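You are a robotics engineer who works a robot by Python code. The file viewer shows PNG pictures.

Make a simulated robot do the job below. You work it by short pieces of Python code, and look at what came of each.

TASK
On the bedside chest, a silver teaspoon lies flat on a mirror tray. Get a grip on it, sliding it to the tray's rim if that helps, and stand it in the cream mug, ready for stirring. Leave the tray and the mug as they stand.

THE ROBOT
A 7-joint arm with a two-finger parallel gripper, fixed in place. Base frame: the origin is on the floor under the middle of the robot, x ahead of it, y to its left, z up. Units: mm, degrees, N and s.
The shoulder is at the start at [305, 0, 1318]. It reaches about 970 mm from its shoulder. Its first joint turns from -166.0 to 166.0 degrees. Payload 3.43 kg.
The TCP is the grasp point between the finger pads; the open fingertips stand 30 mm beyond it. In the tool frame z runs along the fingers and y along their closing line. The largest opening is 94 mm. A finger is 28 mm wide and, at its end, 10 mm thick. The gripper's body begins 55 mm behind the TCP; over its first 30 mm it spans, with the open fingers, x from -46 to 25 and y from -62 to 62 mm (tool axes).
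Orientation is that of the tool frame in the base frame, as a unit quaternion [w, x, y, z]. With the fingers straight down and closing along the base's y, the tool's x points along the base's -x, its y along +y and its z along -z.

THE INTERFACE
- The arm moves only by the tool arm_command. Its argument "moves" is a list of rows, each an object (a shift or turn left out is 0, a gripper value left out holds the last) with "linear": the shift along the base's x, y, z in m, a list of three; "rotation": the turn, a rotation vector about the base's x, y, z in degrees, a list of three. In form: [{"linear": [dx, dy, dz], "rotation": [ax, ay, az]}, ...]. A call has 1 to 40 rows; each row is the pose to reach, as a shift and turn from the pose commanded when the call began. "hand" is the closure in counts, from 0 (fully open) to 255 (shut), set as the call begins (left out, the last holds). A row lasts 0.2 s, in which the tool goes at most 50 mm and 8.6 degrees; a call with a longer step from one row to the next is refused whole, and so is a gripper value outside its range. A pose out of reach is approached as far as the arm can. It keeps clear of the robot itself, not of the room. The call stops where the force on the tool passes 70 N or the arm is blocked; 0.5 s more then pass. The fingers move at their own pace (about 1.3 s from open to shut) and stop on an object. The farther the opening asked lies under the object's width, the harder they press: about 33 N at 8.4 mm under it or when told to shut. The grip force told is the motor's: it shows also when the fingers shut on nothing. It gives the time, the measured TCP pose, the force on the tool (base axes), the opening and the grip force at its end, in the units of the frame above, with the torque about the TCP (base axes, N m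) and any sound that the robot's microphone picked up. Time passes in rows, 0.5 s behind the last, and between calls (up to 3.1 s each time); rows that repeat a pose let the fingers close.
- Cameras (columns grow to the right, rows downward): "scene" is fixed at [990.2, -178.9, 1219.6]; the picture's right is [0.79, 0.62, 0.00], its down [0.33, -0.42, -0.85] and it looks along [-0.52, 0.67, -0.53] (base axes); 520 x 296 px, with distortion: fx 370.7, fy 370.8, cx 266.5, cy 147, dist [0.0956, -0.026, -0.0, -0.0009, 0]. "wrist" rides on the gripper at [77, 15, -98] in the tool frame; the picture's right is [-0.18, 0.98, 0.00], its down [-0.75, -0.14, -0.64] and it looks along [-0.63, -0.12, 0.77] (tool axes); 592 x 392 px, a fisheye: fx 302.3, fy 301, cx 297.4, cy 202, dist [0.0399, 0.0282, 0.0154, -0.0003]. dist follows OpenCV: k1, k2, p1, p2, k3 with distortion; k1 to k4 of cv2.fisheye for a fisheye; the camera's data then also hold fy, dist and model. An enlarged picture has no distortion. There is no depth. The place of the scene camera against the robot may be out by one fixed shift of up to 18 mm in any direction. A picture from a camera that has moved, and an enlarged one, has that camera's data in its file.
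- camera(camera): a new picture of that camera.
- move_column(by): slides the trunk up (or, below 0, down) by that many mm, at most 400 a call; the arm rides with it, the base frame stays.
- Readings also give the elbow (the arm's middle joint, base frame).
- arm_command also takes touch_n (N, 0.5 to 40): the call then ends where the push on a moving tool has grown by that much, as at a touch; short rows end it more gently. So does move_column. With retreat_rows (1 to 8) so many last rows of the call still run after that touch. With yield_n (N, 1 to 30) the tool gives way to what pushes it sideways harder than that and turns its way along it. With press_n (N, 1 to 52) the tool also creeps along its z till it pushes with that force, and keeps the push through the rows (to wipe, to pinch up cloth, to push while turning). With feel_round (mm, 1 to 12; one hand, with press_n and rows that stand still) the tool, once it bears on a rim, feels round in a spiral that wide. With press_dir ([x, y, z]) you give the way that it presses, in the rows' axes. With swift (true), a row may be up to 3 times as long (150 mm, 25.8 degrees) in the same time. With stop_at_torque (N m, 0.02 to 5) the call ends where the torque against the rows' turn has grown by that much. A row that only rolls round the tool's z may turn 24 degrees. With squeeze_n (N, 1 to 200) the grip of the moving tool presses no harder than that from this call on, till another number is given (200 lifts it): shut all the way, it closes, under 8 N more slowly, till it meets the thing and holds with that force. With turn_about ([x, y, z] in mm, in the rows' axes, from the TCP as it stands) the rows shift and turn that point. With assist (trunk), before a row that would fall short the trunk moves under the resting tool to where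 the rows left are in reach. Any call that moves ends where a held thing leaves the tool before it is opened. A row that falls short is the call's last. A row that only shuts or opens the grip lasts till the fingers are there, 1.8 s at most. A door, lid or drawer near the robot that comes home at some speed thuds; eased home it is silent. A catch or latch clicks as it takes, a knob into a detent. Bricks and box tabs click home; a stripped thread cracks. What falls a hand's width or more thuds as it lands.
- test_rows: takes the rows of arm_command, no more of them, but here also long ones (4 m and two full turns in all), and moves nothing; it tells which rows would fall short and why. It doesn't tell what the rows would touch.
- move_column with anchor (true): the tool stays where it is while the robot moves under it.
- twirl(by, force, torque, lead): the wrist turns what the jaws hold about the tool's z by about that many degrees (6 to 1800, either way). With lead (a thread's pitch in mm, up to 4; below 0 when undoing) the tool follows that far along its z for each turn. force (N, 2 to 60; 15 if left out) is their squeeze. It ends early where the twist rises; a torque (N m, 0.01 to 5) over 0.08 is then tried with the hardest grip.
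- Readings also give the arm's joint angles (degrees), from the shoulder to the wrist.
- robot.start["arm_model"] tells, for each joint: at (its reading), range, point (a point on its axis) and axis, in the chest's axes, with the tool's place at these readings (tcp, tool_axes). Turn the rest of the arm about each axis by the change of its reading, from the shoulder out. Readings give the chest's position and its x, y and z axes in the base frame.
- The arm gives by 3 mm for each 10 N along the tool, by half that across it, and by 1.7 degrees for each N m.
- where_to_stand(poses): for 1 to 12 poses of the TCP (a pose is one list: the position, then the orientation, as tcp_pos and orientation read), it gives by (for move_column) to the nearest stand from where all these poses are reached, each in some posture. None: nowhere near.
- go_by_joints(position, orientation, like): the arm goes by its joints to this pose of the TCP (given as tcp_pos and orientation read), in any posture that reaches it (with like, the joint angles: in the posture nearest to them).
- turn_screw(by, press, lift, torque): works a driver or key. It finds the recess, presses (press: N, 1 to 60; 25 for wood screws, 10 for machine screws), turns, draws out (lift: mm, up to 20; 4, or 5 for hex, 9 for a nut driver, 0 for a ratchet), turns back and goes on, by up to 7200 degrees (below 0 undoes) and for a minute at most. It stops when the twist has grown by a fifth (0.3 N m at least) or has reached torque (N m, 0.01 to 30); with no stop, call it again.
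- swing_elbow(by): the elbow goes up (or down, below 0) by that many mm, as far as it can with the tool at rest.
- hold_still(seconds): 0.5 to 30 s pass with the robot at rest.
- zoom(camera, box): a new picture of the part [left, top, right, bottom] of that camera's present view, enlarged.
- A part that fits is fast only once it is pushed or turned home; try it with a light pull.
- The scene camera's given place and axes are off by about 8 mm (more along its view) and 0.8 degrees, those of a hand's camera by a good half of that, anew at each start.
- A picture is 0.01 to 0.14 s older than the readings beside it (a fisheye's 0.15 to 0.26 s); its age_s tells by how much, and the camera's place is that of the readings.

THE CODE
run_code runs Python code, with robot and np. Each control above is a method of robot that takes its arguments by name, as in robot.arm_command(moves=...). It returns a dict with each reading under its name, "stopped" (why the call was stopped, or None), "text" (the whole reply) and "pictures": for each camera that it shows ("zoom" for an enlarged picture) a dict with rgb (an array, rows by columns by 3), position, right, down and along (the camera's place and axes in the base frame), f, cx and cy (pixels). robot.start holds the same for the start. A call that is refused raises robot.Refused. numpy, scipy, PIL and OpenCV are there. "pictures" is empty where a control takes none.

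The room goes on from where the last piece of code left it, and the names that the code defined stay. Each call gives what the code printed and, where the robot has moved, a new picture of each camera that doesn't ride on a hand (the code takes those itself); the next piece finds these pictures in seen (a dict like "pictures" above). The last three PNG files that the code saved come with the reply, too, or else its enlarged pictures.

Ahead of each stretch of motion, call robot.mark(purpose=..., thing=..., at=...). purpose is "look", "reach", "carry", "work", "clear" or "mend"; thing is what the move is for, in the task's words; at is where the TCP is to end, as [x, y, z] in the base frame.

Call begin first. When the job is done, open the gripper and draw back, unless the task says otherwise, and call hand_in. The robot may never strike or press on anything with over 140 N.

Request:
begin()

```text
The code runs in /workdir/runs/start0.
t: 0.0
tcp_pos: [360.6, 235.4, 917.0]
orientation: [0.0, 0.0, 1.0, 0.0]
force: [0.3, -0.7, 0.1]
torque: [-0.01, -0.01, 0.0]
width: 93.9
gripper_force: 0.1
joint angles: [20.9, -56.2, -59.2, 144.4, -46.8, -101.8, 9.8]
elbow: [19.1, 148.6, 1077.9]
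trunk travel left (down, up): [-433.0, 57.0]
chest position: [306.0, 0.0, 1316.2]
chest axes: [[1.0, -0.0004, -0.0008], [0.0004, 1.0, -0.0007], [0.0008, 0.0007, 1.0]]
at 0 s; pictures: scene
```

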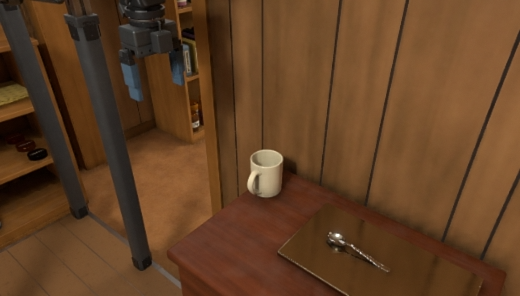

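```python
from PIL import Image
print({k:v for k,v in robot.start.items() if k not in('pictures','text')})
def save(p,name,scale=1):
    im=Image.fromarray(np.asarray(p['rgb']).astype(np.uint8))
    if scale!=1: im=im.resize((int(im.width*scale),int(im.height*scale)),Image.LANCZOS)
    im.save(name)
def info(p): return {k:v for k,v in p.items() if k!='rgb'}
z1=robot.zoom(camera='scene',box=[310,215,410,285])['pictures']['zoom']; print(info(z1),z1['rgb'].shape)
z2=robot.zoom(camera='scene',box=[220,135,320,205])['pictures']['zoom']; print(info(z2))
w0=robot.camera(camera='wrist')['pictures']['wrist']; print(info(w0))
save(z1,'z1.png');save(z2,'z2.png');save(w0,'w0.png',2)
```

```text
{'stopped': None, 't': 0.0, 'tcp_pos': [360.6, 235.4, 917.0], 'orientation': [0.0, 0.0, 1.0, 0.0], 'force': [0.3, -0.7, 0.1], 'torque': [-0.01, -0.01, 0.0], 'width': 93.9, 'gripper_force': 0.1, 'joint angles': [20.9, -56.2, -59.2, 144.4, -46.8, -101.8, 9.8], 'elbow': [19.1, 148.6, 1077.9], 'trunk travel left (down, up)': [-433.0, 57.0], 'chest position': [306.0, 0.0, 1316.2], 'chest axes': [[1.0, -0.0004, -0.0008], [0.0004, 1.0, -0.0007], [0.0008, 0.0007, 1.0]], 'arm_model': {'at': [20.9, -56.25, -59.18, 144.42, -46.84, -101.77, 9.81], 'range': [[-164.0, 164.0], [-84.0, 124.0], [-147.0, 147.0], [2.0, 147.0], [-164.0, 164.0], [-115.0, 115.0], [-172.0, 172.0]], 'point': [[-1.2, -1.0, 101.1], [-1.1, -0.9, 1.1], [-94.9, 35.0, -66.1], [-291.4, 146.1, -239.5], [-180.6, 194.1, -242.2], [53.7, 234.5, -192.4], [53.7, 234.6, -262.4]], 'axis': [[0.0008, 0.0007, -1.0], [-0.3567, -0.9342, -0.0009], [-0.7763, 0.297, -0.556], [0.2636, -0.6483, -0.7143], [0.9645, 0.1664, 0.2049], [0.1701, -0.9854, -0.0004], [0.0009, 0.0006, -1.0]], 'slides': [False, False, False, False, False, False, False], 'tcp': [53.8, 234.6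, -397.4], 'tool_axes': [[-1.0, 0.0003, -0.0009], [0.0003, 1.0, 0.0006], [0.0009, 0.0006, -1.0]]}}
{'position': array([ 990.2, -178.9, 1219.6]), 'right': array([0.7882, 0.6155, 0.    ]), 'down': array([ 0.3268, -0.4185, -0.8474]), 'along': array([-0.5215,  0.6679, -0.5309]), 'f': 1582.0, 'cx': -133.5, 'cy': -285.8, 'age_s': 0.049} (295, 520, 3)
{'position': array([ 990.2, -178.9, 1219.6]), 'right': array([0.7882, 0.6155, 0.    ]), 'down': array([ 0.3268, -0.4185, -0.8474]), 'along': array([-0.5215,  0.6679, -0.5309]), 'f': 1567.5, 'cx': 245.1, 'cy': 50.5, 'age_s': 0.049}
{'position': array([ 283.5,  249.1, 1015.3]), 'right': array([ 1.842e-01,  9.829e-01, -4.000e-04]), 'down': array([ 0.7538, -0.141 ,  0.6417]), 'along': array([ 0.6308, -0.1185, -0.7669]), 'f': 302.3, 'cx': 297.4, 'cy': 202.0, 'fy': 301.0, 'dist': array([ 0.0399,  0.0282,  0.0154, -0.0003]), 'model': 'fisheye', 'age_s': 0.2}
at 0 s; pictures: z1.png, z2.png, w0.png
```

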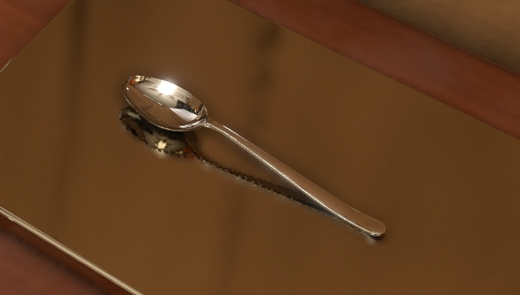

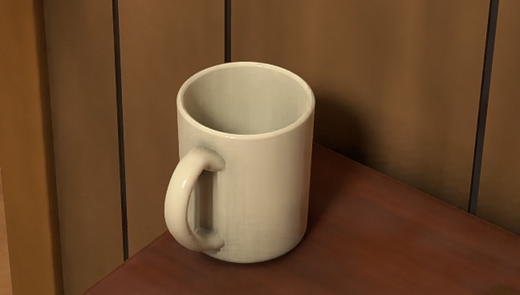

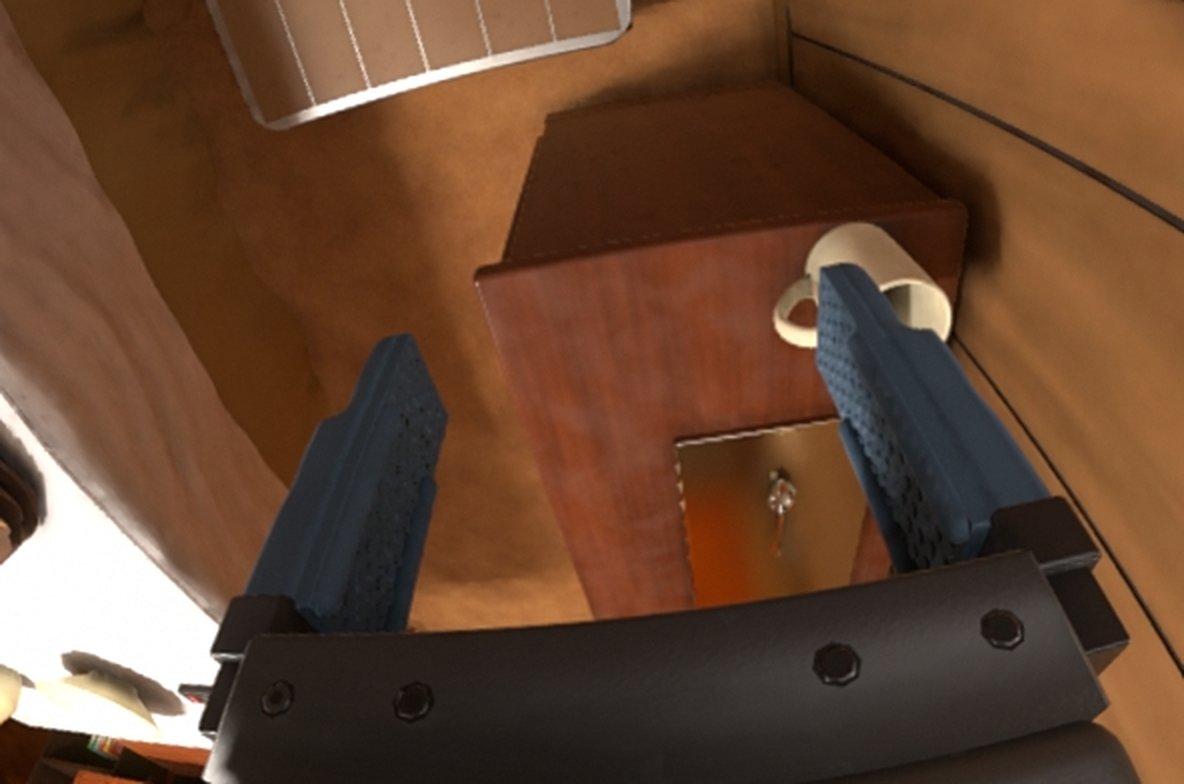

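```python
import cv2
s0=robot.camera(camera='scene')['pictures']['scene']; print(info(s0))
wz1=robot.zoom(camera='wrist',box=[325,200,450,300])['pictures']['zoom']; print(info(wz1),wz1['rgb'].shape)
wz2=robot.zoom(camera='wrist',box=[375,90,500,190])['pictures']['zoom']; print(info(wz2))
save(s0,'s0.png',3);save(wz1,'wz1.png',2);save(wz2,'wz2.png',2)
```

```text
{'position': array([ 990.2, -178.9, 1219.6]), 'right': array([0.7882, 0.6155, 0.    ]), 'down': array([ 0.3268, -0.4185, -0.8474]), 'along': array([-0.5215,  0.6679, -0.5309]), 'f': 370.7, 'cx': 266.5, 'cy': 147.0, 'fy': 370.8, 'dist': array([ 0.0956, -0.026 , -0.    , -0.0009,  0.    ]), 'model': 'radial', 'age_s': 0.049}
{'position': array([ 283.5,  249.1, 1015.3]), 'right': array([ 1.842e-01,  9.829e-01, -4.000e-04]), 'down': array([ 0.7538, -0.141 ,  0.6417]), 'along': array([ 0.6308, -0.1185, -0.7669]), 'f': 1256.0, 'cx': -115.2, 'cy': 72.5, 'age_s': 0.2} (592, 592, 3)
{'position': array([ 283.5,  249.1, 1015.3]), 'right': array([ 1.842e-01,  9.829e-01, -4.000e-04]), 'down': array([ 0.7538, -0.141 ,  0.6417]), 'along': array([ 0.6308, -0.1185, -0.7669]), 'f': 1096.9, 'cx': -287.4, 'cy': 562.1, 'age_s': 0.2}
at 0 s; pictures: s0.png, wz1.png, wz2.png
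```

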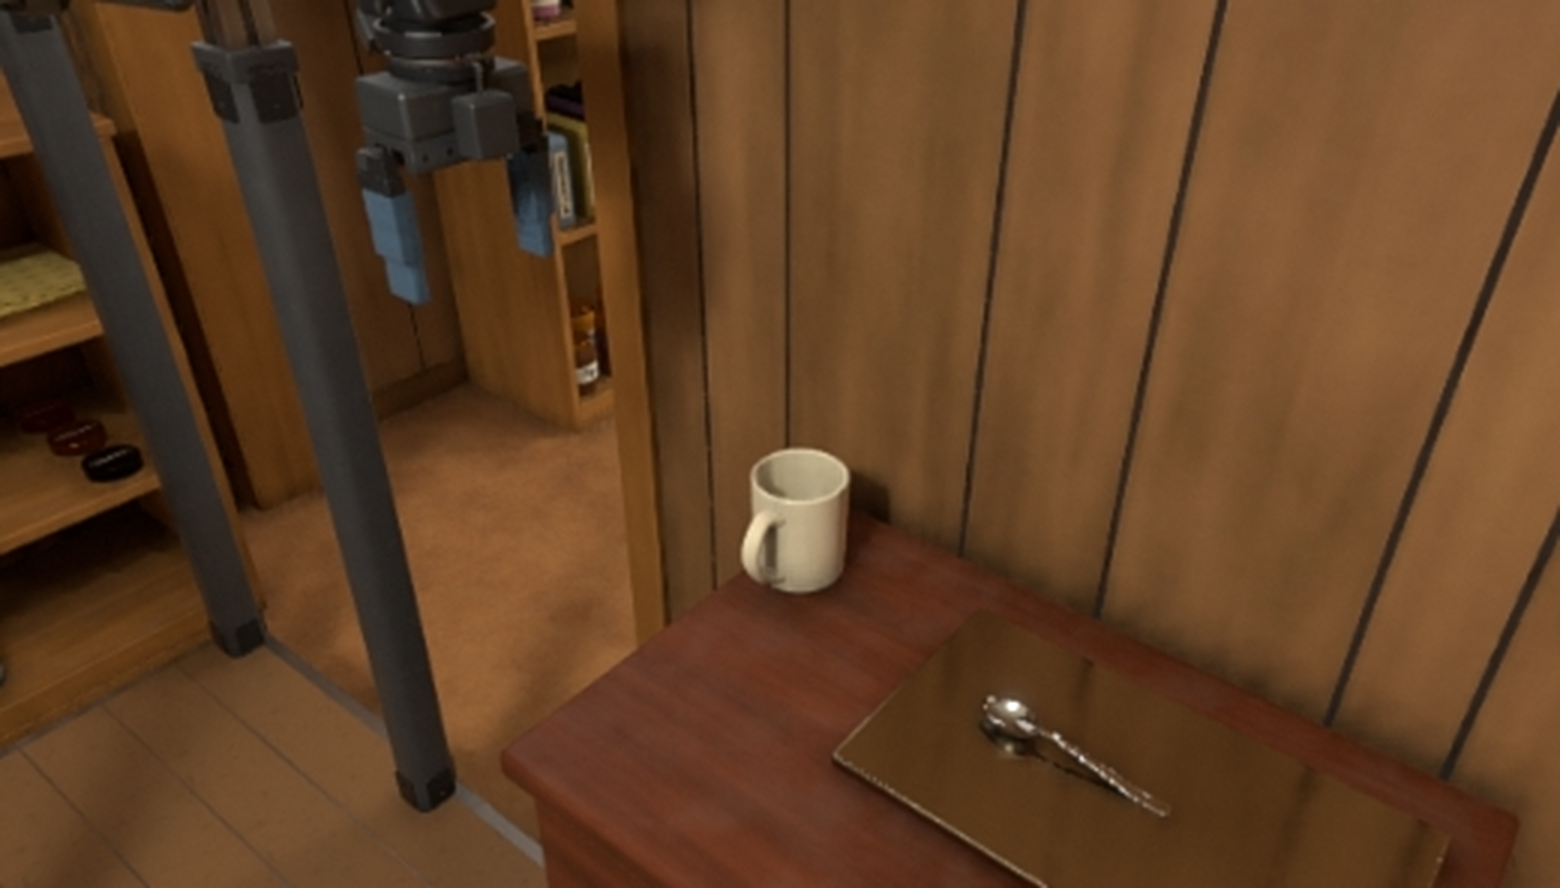

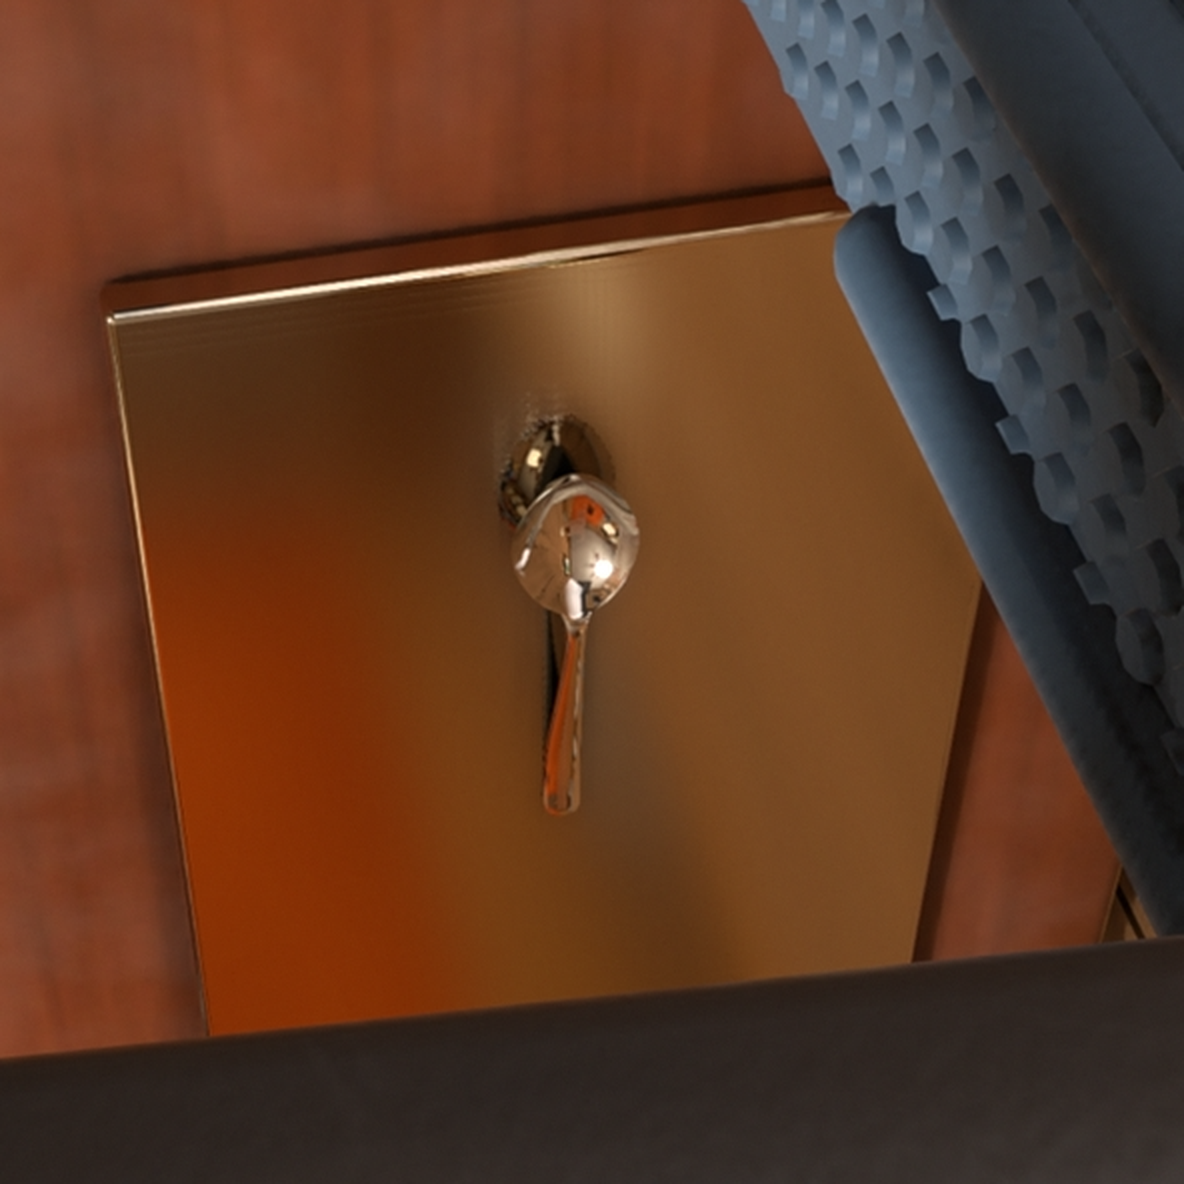

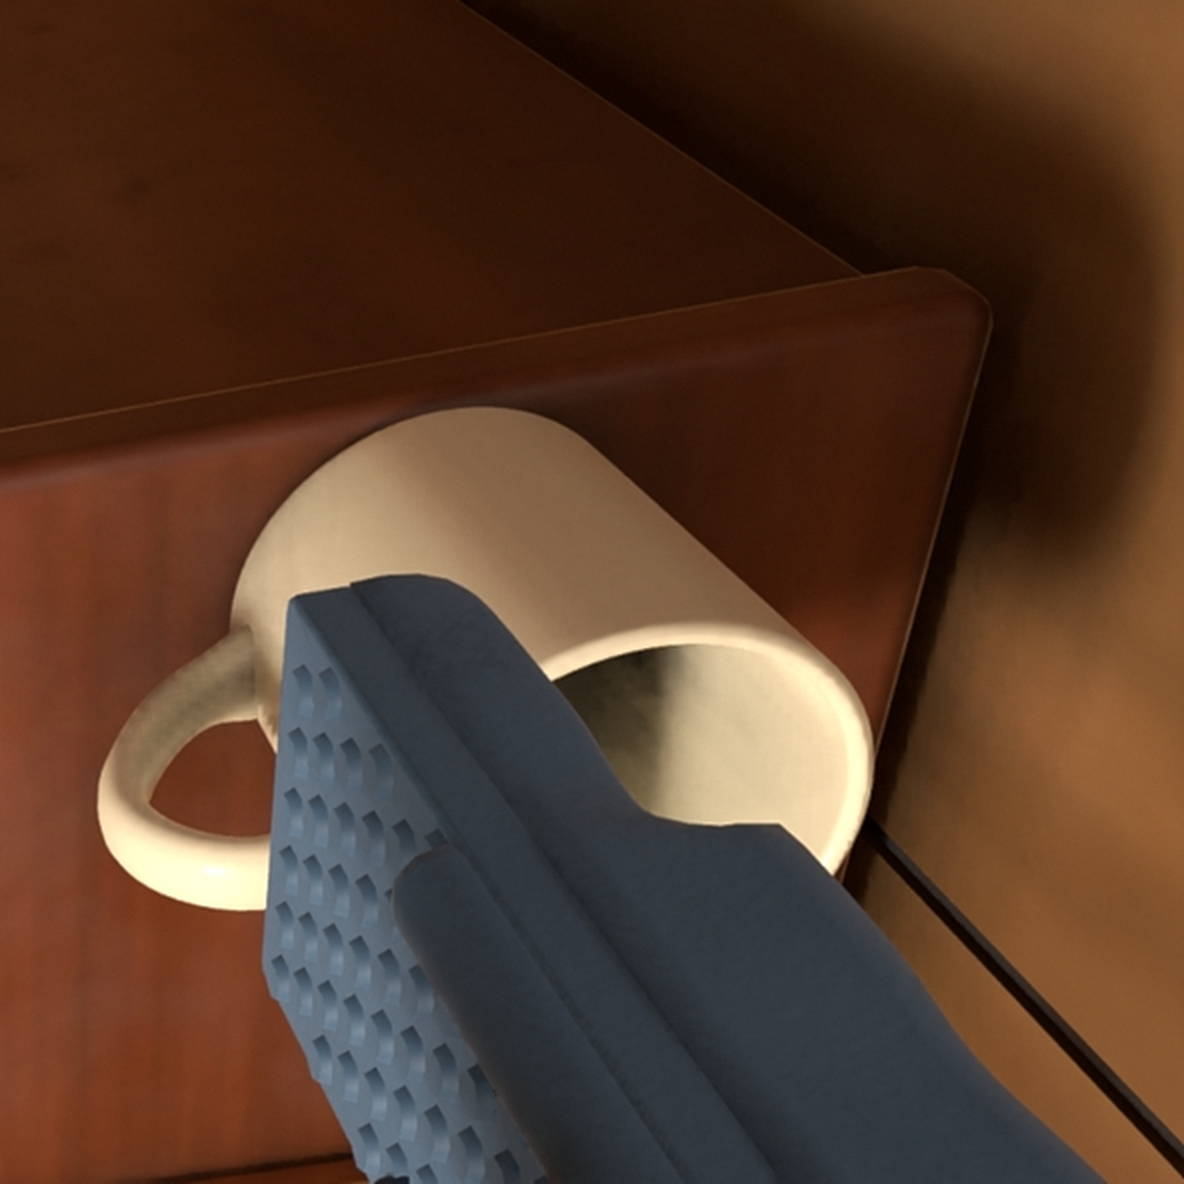

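```python
def ray(p,u,v):
    f=p['f'];fy=p.get('fy',f)
    K=np.array([[f,0,p['cx']],[0,fy,p['cy']],[0,0,1.]])
    pt=np.array([[[u,v]]],float)
    m=p.get('model')
    if m=='fisheye': x,y=cv2.fisheye.undistortPoints(pt,K,np.array(p['dist'],float))[0,0]
    elif m=='radial': x,y=cv2.undistortPoints(pt,K,np.array(p['dist'],float))[0,0]
    else: x,y=(u-p['cx'])/f,(v-p['cy'])/fy
    d=x*np.array(p['right'])+y*np.array(p['down'])+np.array(p['along'])
    return np.array(p['position'],float),d/np.linalg.norm(d)
def proj(p,X):
    X=np.atleast_2d(np.array(X,float))-p['position']
    C=np.stack([X@p['right'],X@p['down'],X@p['along']],1)
    f=p['f'];fy=p.get('fy',f)
    K=np.array([[f,0,p['cx']],[0,fy,p['cy']],[0,0,1.]])
    m=p.get('model')
    if m=='fisheye': return cv2.fisheye.projectPoints(C[None],np.zeros(3),np.zeros(3),K,np.array(p['dist'],float))[0][0]
    if m=='radial': return cv2.projectPoints(C,np.zeros(3),np.zeros(3),K,np.array(p['dist'],float))[0][:,0]
    return np.stack([f*C[:,0]/C[:,2]+p['cx'],fy*C[:,1]/C[:,2]+p['cy']],1)
def tri(*rs):
    A=np.zeros((3,3));b=np.zeros(3)
    for o,d in rs:
        M=np.eye(3)-np.outer(d,d);A+=M;b+=M@o
    X=np.linalg.solve(A,b)
    return X.round(1),[round(float(np.linalg.norm(np.cross(X-o,d))),1) for o,d in rs]
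def atz(r,z):
    o,d=r;return (o+d*(z-o[2])/d[2]).round(1)
print('handle end',tri(ray(z1,384,232),ray(wz1,561/2,812/2)))
print('neck',tri(ray(z1,207,122),ray(wz1,577/2,628/2)))
print('bowl tip',tri(ray(z1,126,82),ray(wz1,575/2,476/2)))
print('tray corner',tri(ray(s0,834/3,757/3),ray(wz1,111/2,319/2)))
print('chest corner',tri(ray(s0,503/3,755/3),ray(w0,476/2,275/2)))
print('finger tips',proj(s0,[[360.6,235.4-47,887],[360.6,235.4+47,887]])*3)
z3=robot.zoom(camera='scene',box=[100,10,220,110])['pictures']['zoom']; print(info(z3))
z4=robot.zoom(camera='scene',box=[320,225,398,275])['pictures']['zoom']; print(info(z4))
z5=robot.zoom(camera='scene',box=[265,195,365,275])['pictures']['zoom']; print(info(z5))
save(z3,'z3.png',3);save(z4,'z4.png',3);save(z5,'z5.png',3)
```

```text
handle end (array([873.7, 354.7, 623.3]), [5.1, 5.1])
neck (array([781.2, 354.1, 635.7]), [5.1, 5.1])
bowl tip (array([734.1, 355.4, 631.2]), [6.7, 6.7])
tray corner (array([674.3, 256.8, 621.2]), [5.8, 5.8])
chest corner (array([478.6, 126.4, 608.5]), [6.2, 6.2])
finger tips [[393.43511501 324.34485566]
 [506.43909751 279.56555852]]
{'position': array([ 990.2, -178.9, 1219.6]), 'right': array([0.7882, 0.6155, 0.    ]), 'down': array([ 0.3268, -0.4185, -0.8474]), 'along': array([-0.5215,  0.6679, -0.5309]), 'f': 1108.3, 'cx': 572.5, 'cy': 403.8, 'age_s': 0.049}
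{'position': array([ 990.2, -178.9, 1219.6]), 'right': array([0.7882, 0.6155, 0.    ]), 'down': array([ 0.3268, -0.4185, -0.8474]), 'along': array([-0.5215,  0.6679, -0.5309]), 'f': 2211.2, 'cx': -284.7, 'cy': -458.9, 'age_s': 0.049}
{'position': array([ 990.2, -178.9, 1219.6]), 'right': array([0.7882, 0.6155, 0.    ]), 'down': array([ 0.3268, -0.4185, -0.8474]), 'along': array([-0.5215,  0.6679, -0.5309]), 'f': 1387.1, 'cx': 79.7, 'cy': -178.4, 'age_s': 0.049}
at 0 s; pictures: z3.png, z4.png, z5.png
```

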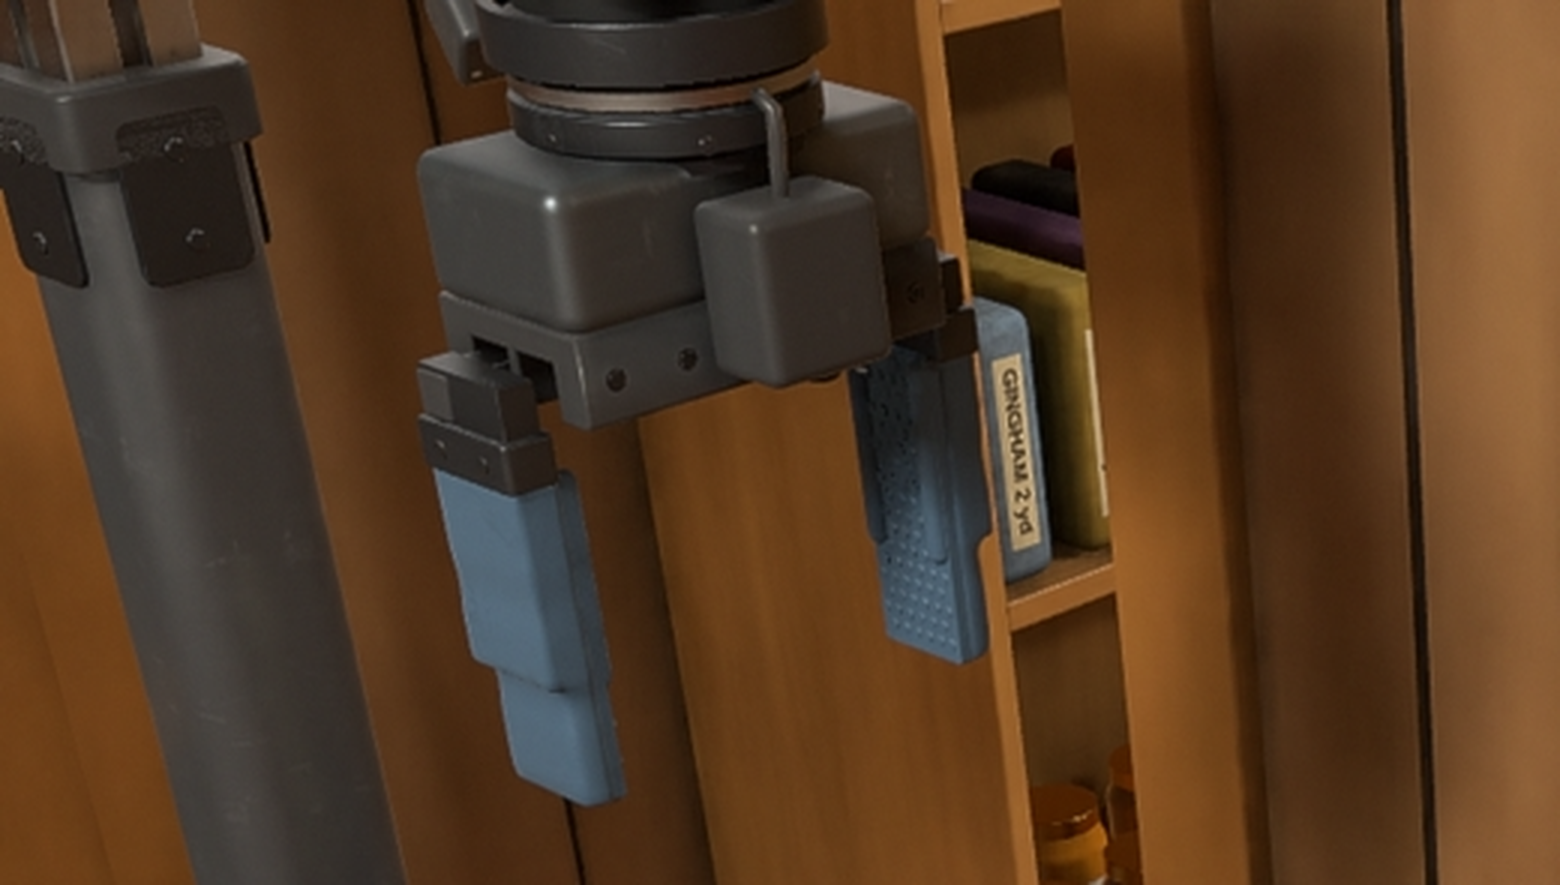

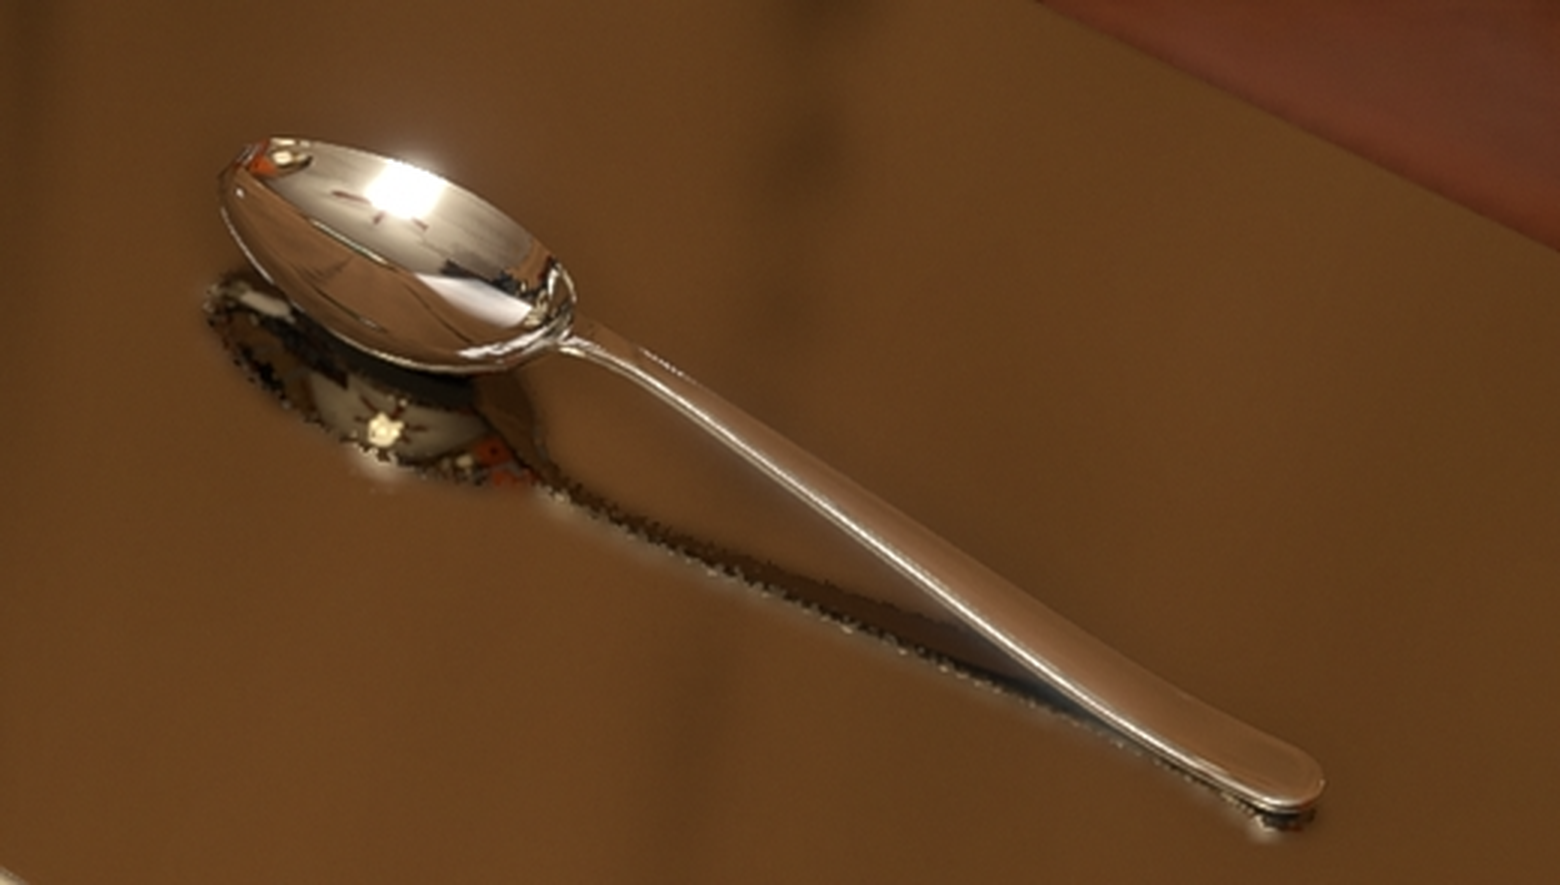

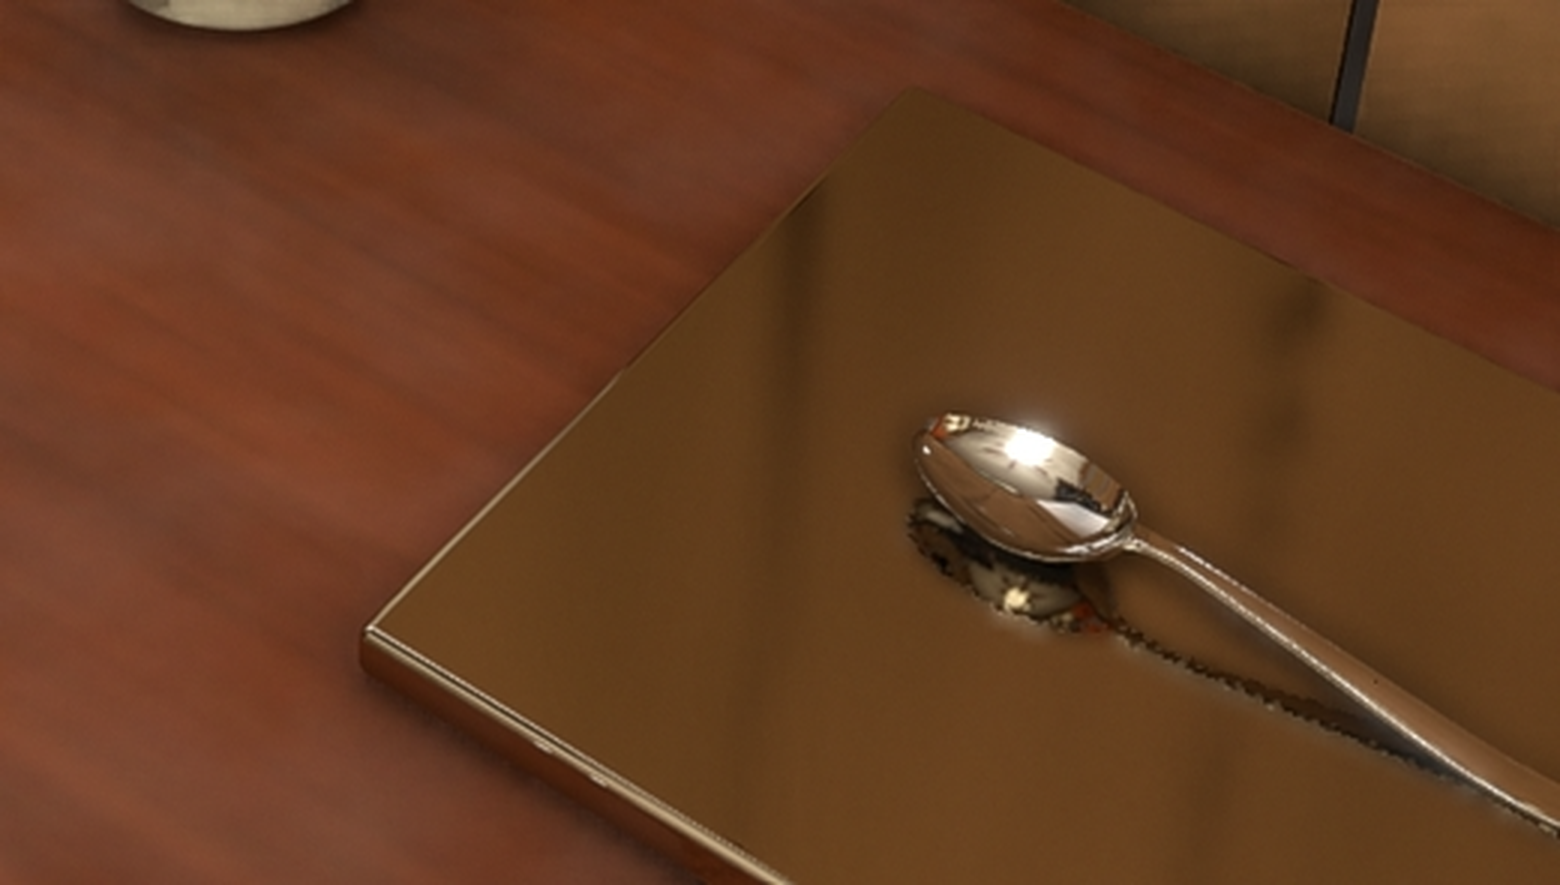

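```python
T=np.array([360.6,235.4,917.0])
P=T+np.array([[-14,47,-30],[14,47,-30],[14,-47,-30],[14,-57,-30],[-14,-57,-30]])
print(proj(z3,P)*3+1)
obs=np.array([[886,637],[961,665],[625,795]])
for X,o in zip(P,obs):
    oo,d=ray(z3,*((o-1)/3)); e=(X-oo)-((X-oo)@d)*d; print(e.round(1),d.round(2))
print(proj(wz2,P[:2])*2)
print(proj(w0,P)*2)
z6=robot.zoom(camera='scene',box=[230,143,305,203])['pictures']['zoom']; print(info(z6))
z7=robot.zoom(camera='scene',box=[400,220,520,296])['pictures']['zoom']; print(info(z7))
wz3=robot.zoom(camera='wrist',box=[170,110,290,230])['pictures']['zoom']; print(info(wz3))
save(z6,'z6.png',3);save(z7,'z7.png',3);save(wz3,'wz3.png',2)
```

```text
[[813.19843894 719.78637552]
 [887.86503805 748.61917685]
 [558.7393214  885.48341083]
 [520.42262135 901.41709676]
 [445.99432742 866.94548976]]
[ -6.8 -20.1 -17. ] [-0.74  0.56 -0.37]
[ -6.8 -19.8 -17. ] [-0.73  0.57 -0.38]
[ -3.3 -18.7 -16.3] [-0.78  0.49 -0.4 ]
[[150.82371413 479.37110828]
 [140.93968564 859.14379501]]
[[784.55209941 236.10105839]
 [785.54832145 333.66492568]
 [439.1070241  385.53972601]
 [406.4621286  390.85846514]
 [367.86177856 307.08847395]]
{'position': array([ 990.2, -178.9, 1219.6]), 'right': array([0.7882, 0.6155, 0.    ]), 'down': array([ 0.3268, -0.4185, -0.8474]), 'along': array([-0.5215,  0.6679, -0.5309]), 'f': 1828.3, 'cx': 254.9, 'cy': 19.7, 'age_s': 0.049}
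{'position': array([ 990.2, -178.9, 1219.6]), 'right': array([0.7882, 0.6155, 0.    ]), 'down': array([ 0.3268, -0.4185, -0.8474]), 'along': array([-0.5215,  0.6679, -0.5309]), 'f': 1456.8, 'cx': -476.8, 'cy': -276.5, 'age_s': 0.049}
{'position': array([ 283.5,  249.1, 1015.3]), 'right': array([ 1.842e-01,  9.829e-01, -4.000e-04]), 'down': array([ 0.7538, -0.141 ,  0.6417]), 'along': array([ 0.6308, -0.1185, -0.7669]), 'f': 1368.9, 'cx': 625.4, 'cy': 455.4, 'age_s': 0.2}
at 0 s; pictures: z6.png, z7.png, wz3.png
```

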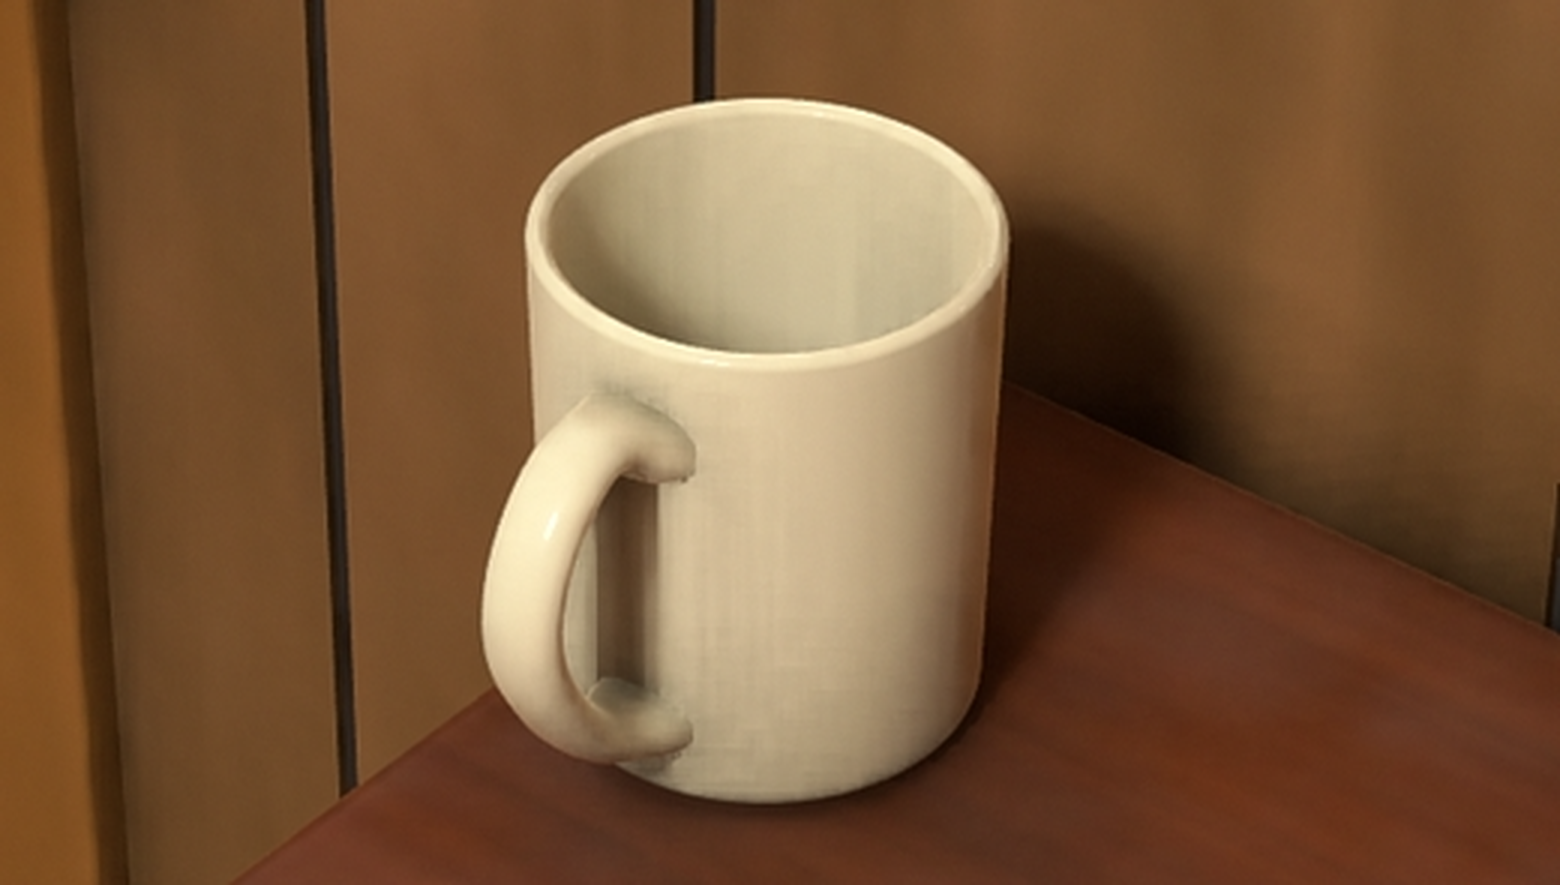

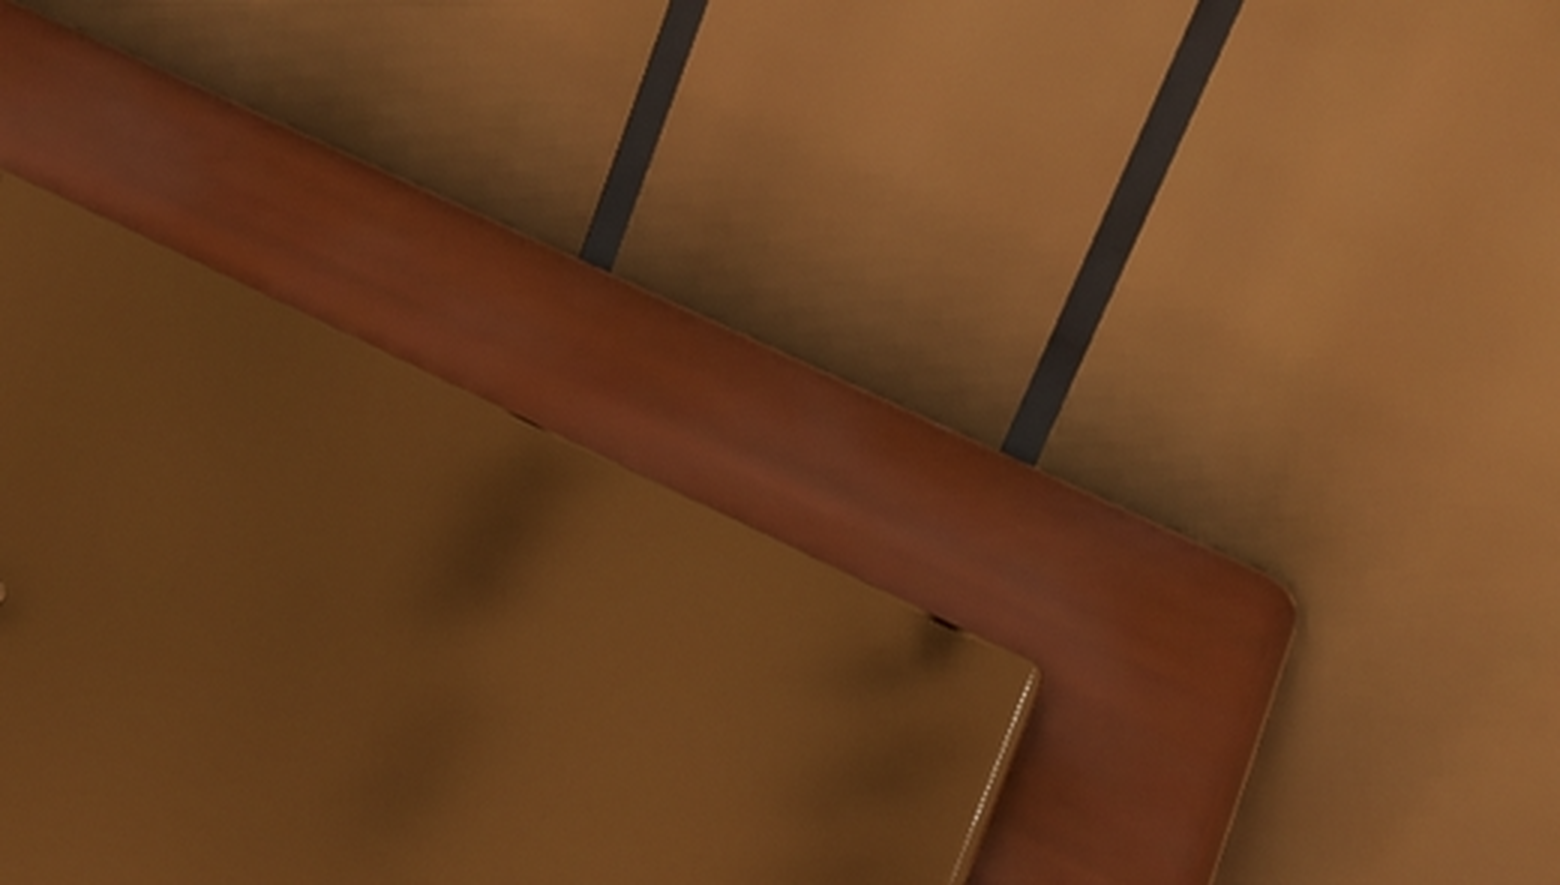

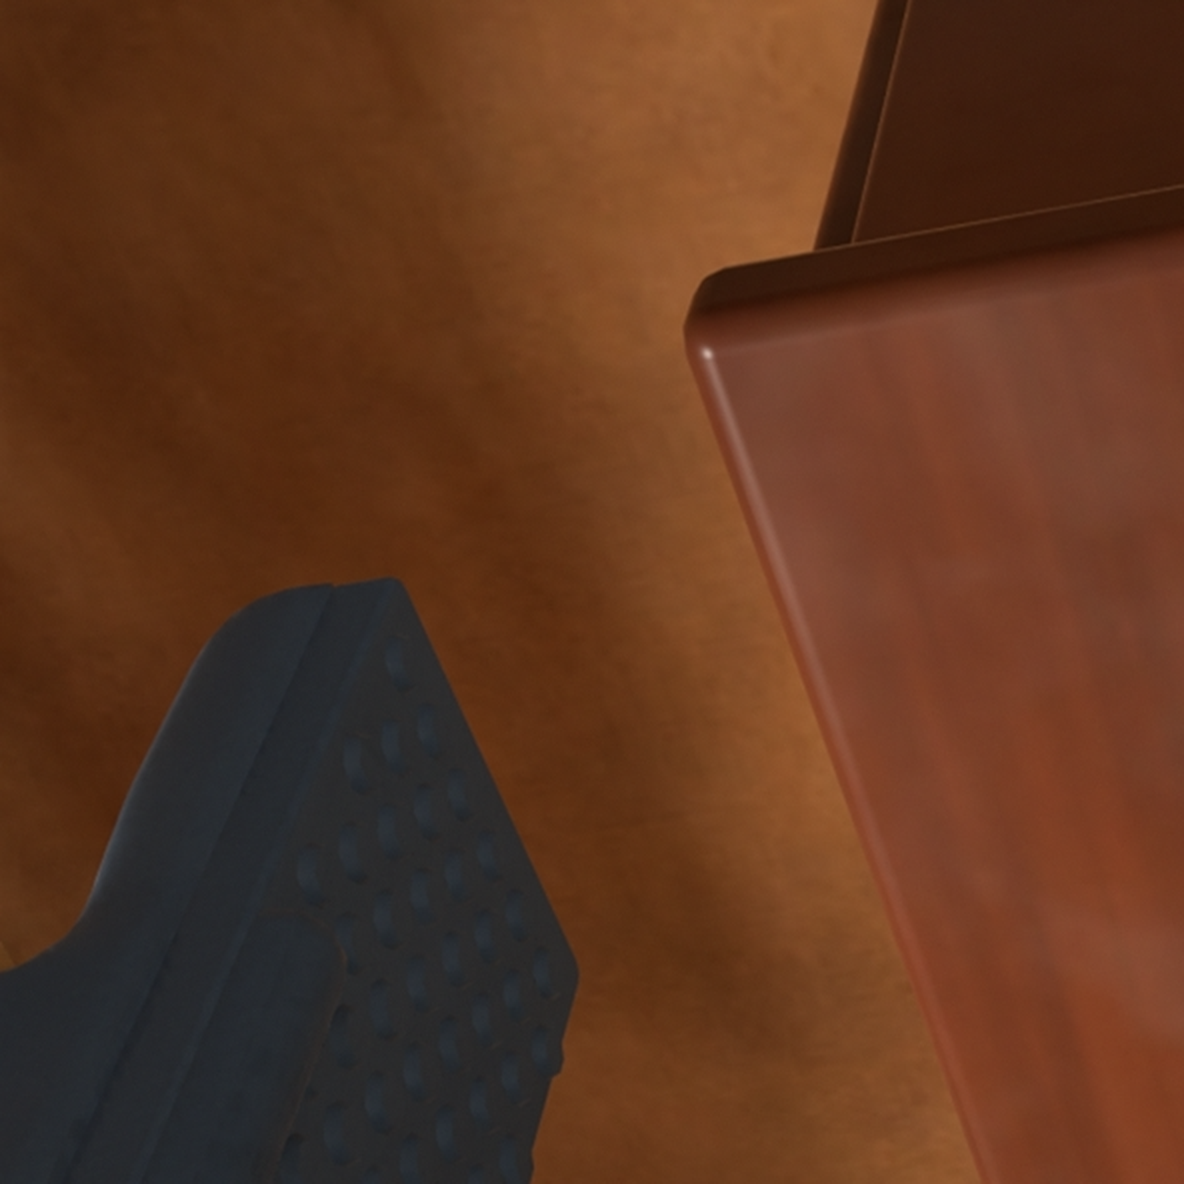

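```python
from scipy.optimize import least_squares
from scipy.spatial.transform import Rotation as Rot, Slerp
def px(p,u,v,s): return ray(p,(u-(s-1)/2)/s,(v-(s-1)/2)/s)
rs=[px(wz2,289,597,2),px(wz2,263,965,2),px(wz3,400,579,2),px(wz3,579,972,2)]
for z in (887,892,897,900,903,906):
    print(z-917,[ (atz(r,z)-T).round(1)[:2].tolist() for r in rs])
print(tri(rs[0],px(z3,886,637,3)),tri(rs[1],px(z3,961,665,3)),tri(rs[3],px(z3,625,795,3)))
```

```text
-30 [[-4.4, 55.8], [24.8, 55.8], [-3.9, -48.1], [25.6, -48.2]]
-25 [[-7.3, 54.1], [20.8, 54.1], [-6.7, -45.7], [21.6, -45.8]]
-20 [[-10.1, 52.5], [16.8, 52.5], [-9.6, -43.3], [17.6, -43.4]]
-17 [[-11.8, 51.5], [14.5, 51.5], [-11.3, -41.9], [15.2, -41.9]]
-14 [[-13.5, 50.5], [12.1, 50.5], [-13.0, -40.4], [12.8, -40.5]]
-11 [[-15.2, 49.5], [9.7, 49.5], [-14.7, -39.0], [10.4, -39.0]]
(array([353.1, 294.1, 901.6]), [8.0, 8.0]) (array([380.6, 294.4, 900.7]), [8.1, 8.1]) (array([376. , 200.8, 904. ]), [6.4, 6.4])
at 0 s; pictures: none, as the robot has not moved
```

```python
def q2R(q): return Rot.from_quat([q[1],q[2],q[3],q[0]])
def R2q(R):
    x,y,z,w=R.as_quat(); return [w,x,y,z]
for p in (w0,wz1,wz2,wz3): p['cam']='w';p['T']=T.copy();p['R']=q2R([0,0,1,0])
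for p in (s0,z1,z2,z3,z4,z5,z6,z7): p['cam']='s';p['T']=T.copy();p['R']=q2R([0,0,1,0])
def corr(p,c):
    c=c[:6] if p['cam']=='s' else c[6:12]
    M=np.stack([p['right'],p['down'],p['along']],1)
    q=dict(p);q['position']=p['position']+M@c[:3]
    M2=M@Rot.from_rotvec(np.radians(c[3:6])).as_matrix()
    q['right'],q['down'],q['along']=M2.T
    return q
def U(u,v,s): return np.array([(u-(s-1)/2)/s,(v-(s-1)/2)/s])
# observations of tool-fixed points: (pic, uv, tool xyz)
fw=13.2
toolobs=[(wz2,U(289,597,2),[fw,47,30]),(wz2,U(263,965,2),[-fw,47,30]),(wz3,U(400,579,2),[fw,-47,30]),(wz3,U(579,972,2),[-fw,-47,30]),
 (z3,U(886,637,3),[fw,47,30]),(z3,U(961,665,3),[-fw,47,30]),(z3,U(625,795,3),[-fw,-47,30])]
pts={'hend':[(z4,U(1318,798,3),3),(wz1,U(561,812,2),1.5)],
 'neck':[(z4,U(578,333,3),3),(wz1,U(577,626,2),2)],
 'tip':[(z4,U(232,160,3),4),(wz1,U(575,476,2),2)],
 'trayA':[(z5,U(370,630,3),1),(wz1,U(112,320,2),1)],
 'chestA':[(s0,U(508,755,3),2),(wz3,U(707,353,2),4)]}
# mug outer rim points
rim=[(z6,U(u,v,3)) for u,v in [(525,235),(768,97),(1009,235),(600,135),(930,131),(768,371)]]+[(wz2,U(u,v,2)) for u,v in [(600,636),(700,622),(800,643),(860,700),(873,770),(850,850)]]
def fit():
    names=list(pts)
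    X0=[tri(*[ray(p,*uv) for p,uv,s in pts[n]])[0] for n in names]
    def res(x):
        c=x[:12];r=list(c/np.array([10,10,14,.6,.6,.6,4,4,7,.35,.35,.35]))
        for p,uv,t in toolobs: r+=list((proj(corr(p,c),p['T']+p['R'].apply(t))[0]-uv)/(3 if p['cam']=='w' else 1.5))
        for p,uv in rim:
            o,d=ray(corr(p,c),*uv);X=o+d*(x[14]-o[2])/d[2];r.append((np.linalg.norm(X[:2]-x[12:14])-x[15])/1.0)
        for i,n in enumerate(names):
            for p,uv,s in pts[n]: r+=list((proj(corr(p,c),x[16+3*i:19+3*i])[0]-uv)/s)
        return np.array(r)
    s=least_squares(res,np.r_[np.zeros(12),530,420,700,40,np.ravel(X0)])
    sd=np.sqrt(np.diag(np.linalg.inv(s.jac.T@s.jac)))
    print('cost',s.cost,'cal',s.x[:12].round(2),'\nmug',s.x[12:16].round(1),sd[12:16].round(1))
    out={}
    for i,n in enumerate(names): out[n]=s.x[16+3*i:19+3*i];print(n,out[n].round(1),sd[16+3*i:19+3*i].round(1))
    return s.x[:12],s.x[12:16],out,s
cal,mug,W,sol=fit()
zt=W['trayA'][2]
print('tray far',atz(ray(corr(z5,cal),*U(915,88,3)),zt),atz(ray(corr(z7,cal),*U(1037,668,3)),zt))
for zz in (zt-8,zt-12):
  print('back edge',atz(ray(corr(z6,cal),*U(1010,383,3)),zz),atz(ray(corr(z7,cal),*U(1020,460,3)),zz),atz(ray(corr(wz2,cal),*U(940,530,2)),zz))
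  print('mug foot near',atz(ray(corr(z6,cal),*U(768,803,3)),zz))
```

```text
cost 7.803521118746969 cal [-9.65 11.35  9.76 -0.49 -0.66 -0.26 -5.05 -8.35  8.61  0.18 -0.04  0.2 ] 
mug [512.2 401.4 693.3  40.1] [2.1 2.  2.5 0.6]
hend [862.8 343.9 611.3] [5.5 3.  4.5]
neck [771.1 343.4 623.3] [4.5 2.7 4. ]
tip [723.8 343.8 619.5] [4.2 2.6 4. ]
trayA [665.9 246.9 609.2] [3.5 2.  3.7]
chestA [479.2 115.6 596.6] [3.  2.4 5.1]
tray far [666.6 440.4 609.2] [1001.   439.6  609.2]
back edge [495.3 494.9 601.2] [987.7 493.6 601.2] [517.9 499.9 601.2]
mug foot near [535.1 372.5 601.2]
back edge [492.1 499.4 597.2] [987.8 498.1 597.2] [520.2 502.5 597.2]
mug foot near [532.2 376.2 597.2]
at 0 s; pictures: none, as the robot has not moved
```

```python
def aty(r,y):
    o,d=r;return (o+d*(y-o[1])/d[1]).round(1)
zc=corr(z4,cal)
for (u,v),hw in zip([(570,345),(620,365),(700,420),(800,490),(900,562),(1000,637),(1100,708),(1200,770),(1270,805)],[2.5,2.3,2.7,3.2,3.8,4.4,4.9,5,4.8]):
    X=aty(ray(zc,*U(u,v,3)),343.7-hw);print(X,round(X[2]-zt,1))
for (u,v),hw in zip([(550,485),(700,555),(850,625),(1000,690),(1120,742),(1250,812)],[2.5,2.7,3.5,4.4,4.9,4.8]):
    X=aty(ray(zc,*U(u,v,3)),343.7-hw);print('refl',X,round(X[2]-zt,1))
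R0=q2R([0,0,1,0])
def ori(tilt,yaw=0): return Rot.from_euler('z',yaw,degrees=True)*Rot.from_euler('y',tilt,degrees=True)*R0
print(ori(20).apply([0,0,1]))
G=[822,344,643]+R2q(ori(20)); M=[512,401,710]+R2q(ori(-45,0)); M2=[512,401,710]+R2q(ori(-45,35))
print(robot.where_to_stand(poses=[G,M])['text'])
print(robot.where_to_stand(poses=[G,M2])['text'])
for tgt,t in (([800,344,917],20),([760,344,917],20),([820,344,950],20)):
    print(robot.test_rows(moves=[{'linear':list((np.array(tgt)-T)/1000),'rotation':[0,t,0]}]))
```

```text
[771.  341.2 622.7] 13.5
[777.3 341.4 623.5] 14.3
[787.9 341.  622. ] 12.8
[801.  340.5 620. ] 10.8
[814.  339.9 617.8] 8.6
[826.8 339.3 615.3] 6.1
[839.3 338.8 613.3] 4.1
[851.3 338.7 612.1] 2.9
[859.4 338.9 612.3] 3.1
refl [771.4 341.2 599.5] -9.7
refl [790.7 341.  601.4] -7.8
refl [809.7 340.2 604. ] -5.2
refl [828.1 339.3 607.4] -1.8
refl [842.3 338.8 609.8] 0.6
refl [857.5 338.9 609.7] 0.5
[-0.34202014  0.         -0.93969262]
by: -400.0
by: -400.0
{'stopped': None, 'text': "would fall short: row 1 (row 1: the arm would meet the robot's body; short by 402.0 mm and 18.0 degrees; another posture of the arm reaches the last pose; with assist the robot looks for a place from which the rows are in reach)", 'would fall short': "row 1 (row 1: the arm would meet the robot's body; short by 402.0 mm and 18.0 degrees; another posture of the arm reaches the last pose; with assist the robot looks for a place from which the rows are in reach)", 'pictures': {}}
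{'stopped': None, 'text': "would fall short: row 1 (row 1: the arm would meet the robot's body; short by 364.0 mm and 18.0 degrees; another posture of the arm reaches the last pose; with assist the robot looks for a place from which the rows are in reach)", 'would fall short': "row 1 (row 1: the arm would meet the robot's body; short by 364.0 mm and 18.0 degrees; another posture of the arm reaches the last pose; with assist the robot looks for a place from which the rows are in reach)", 'pictures': {}}
{'stopped': None, 'text': "would fall short: row 1 (row 1: the arm would meet the robot's body; short by 423.0 mm and 18.0 degrees; another posture of the arm reaches the last pose; with assist the robot looks for a place from which the rows are in reach)", 'would fall short': "row 1 (row 1: the arm would meet the robot's body; short by 423.0 mm and 18.0 degrees; another posture of the arm reaches the last pose; with assist the robot looks for a place from which the rows are in reach)", 'pictures': {}}
at 0 s; pictures: scene
```

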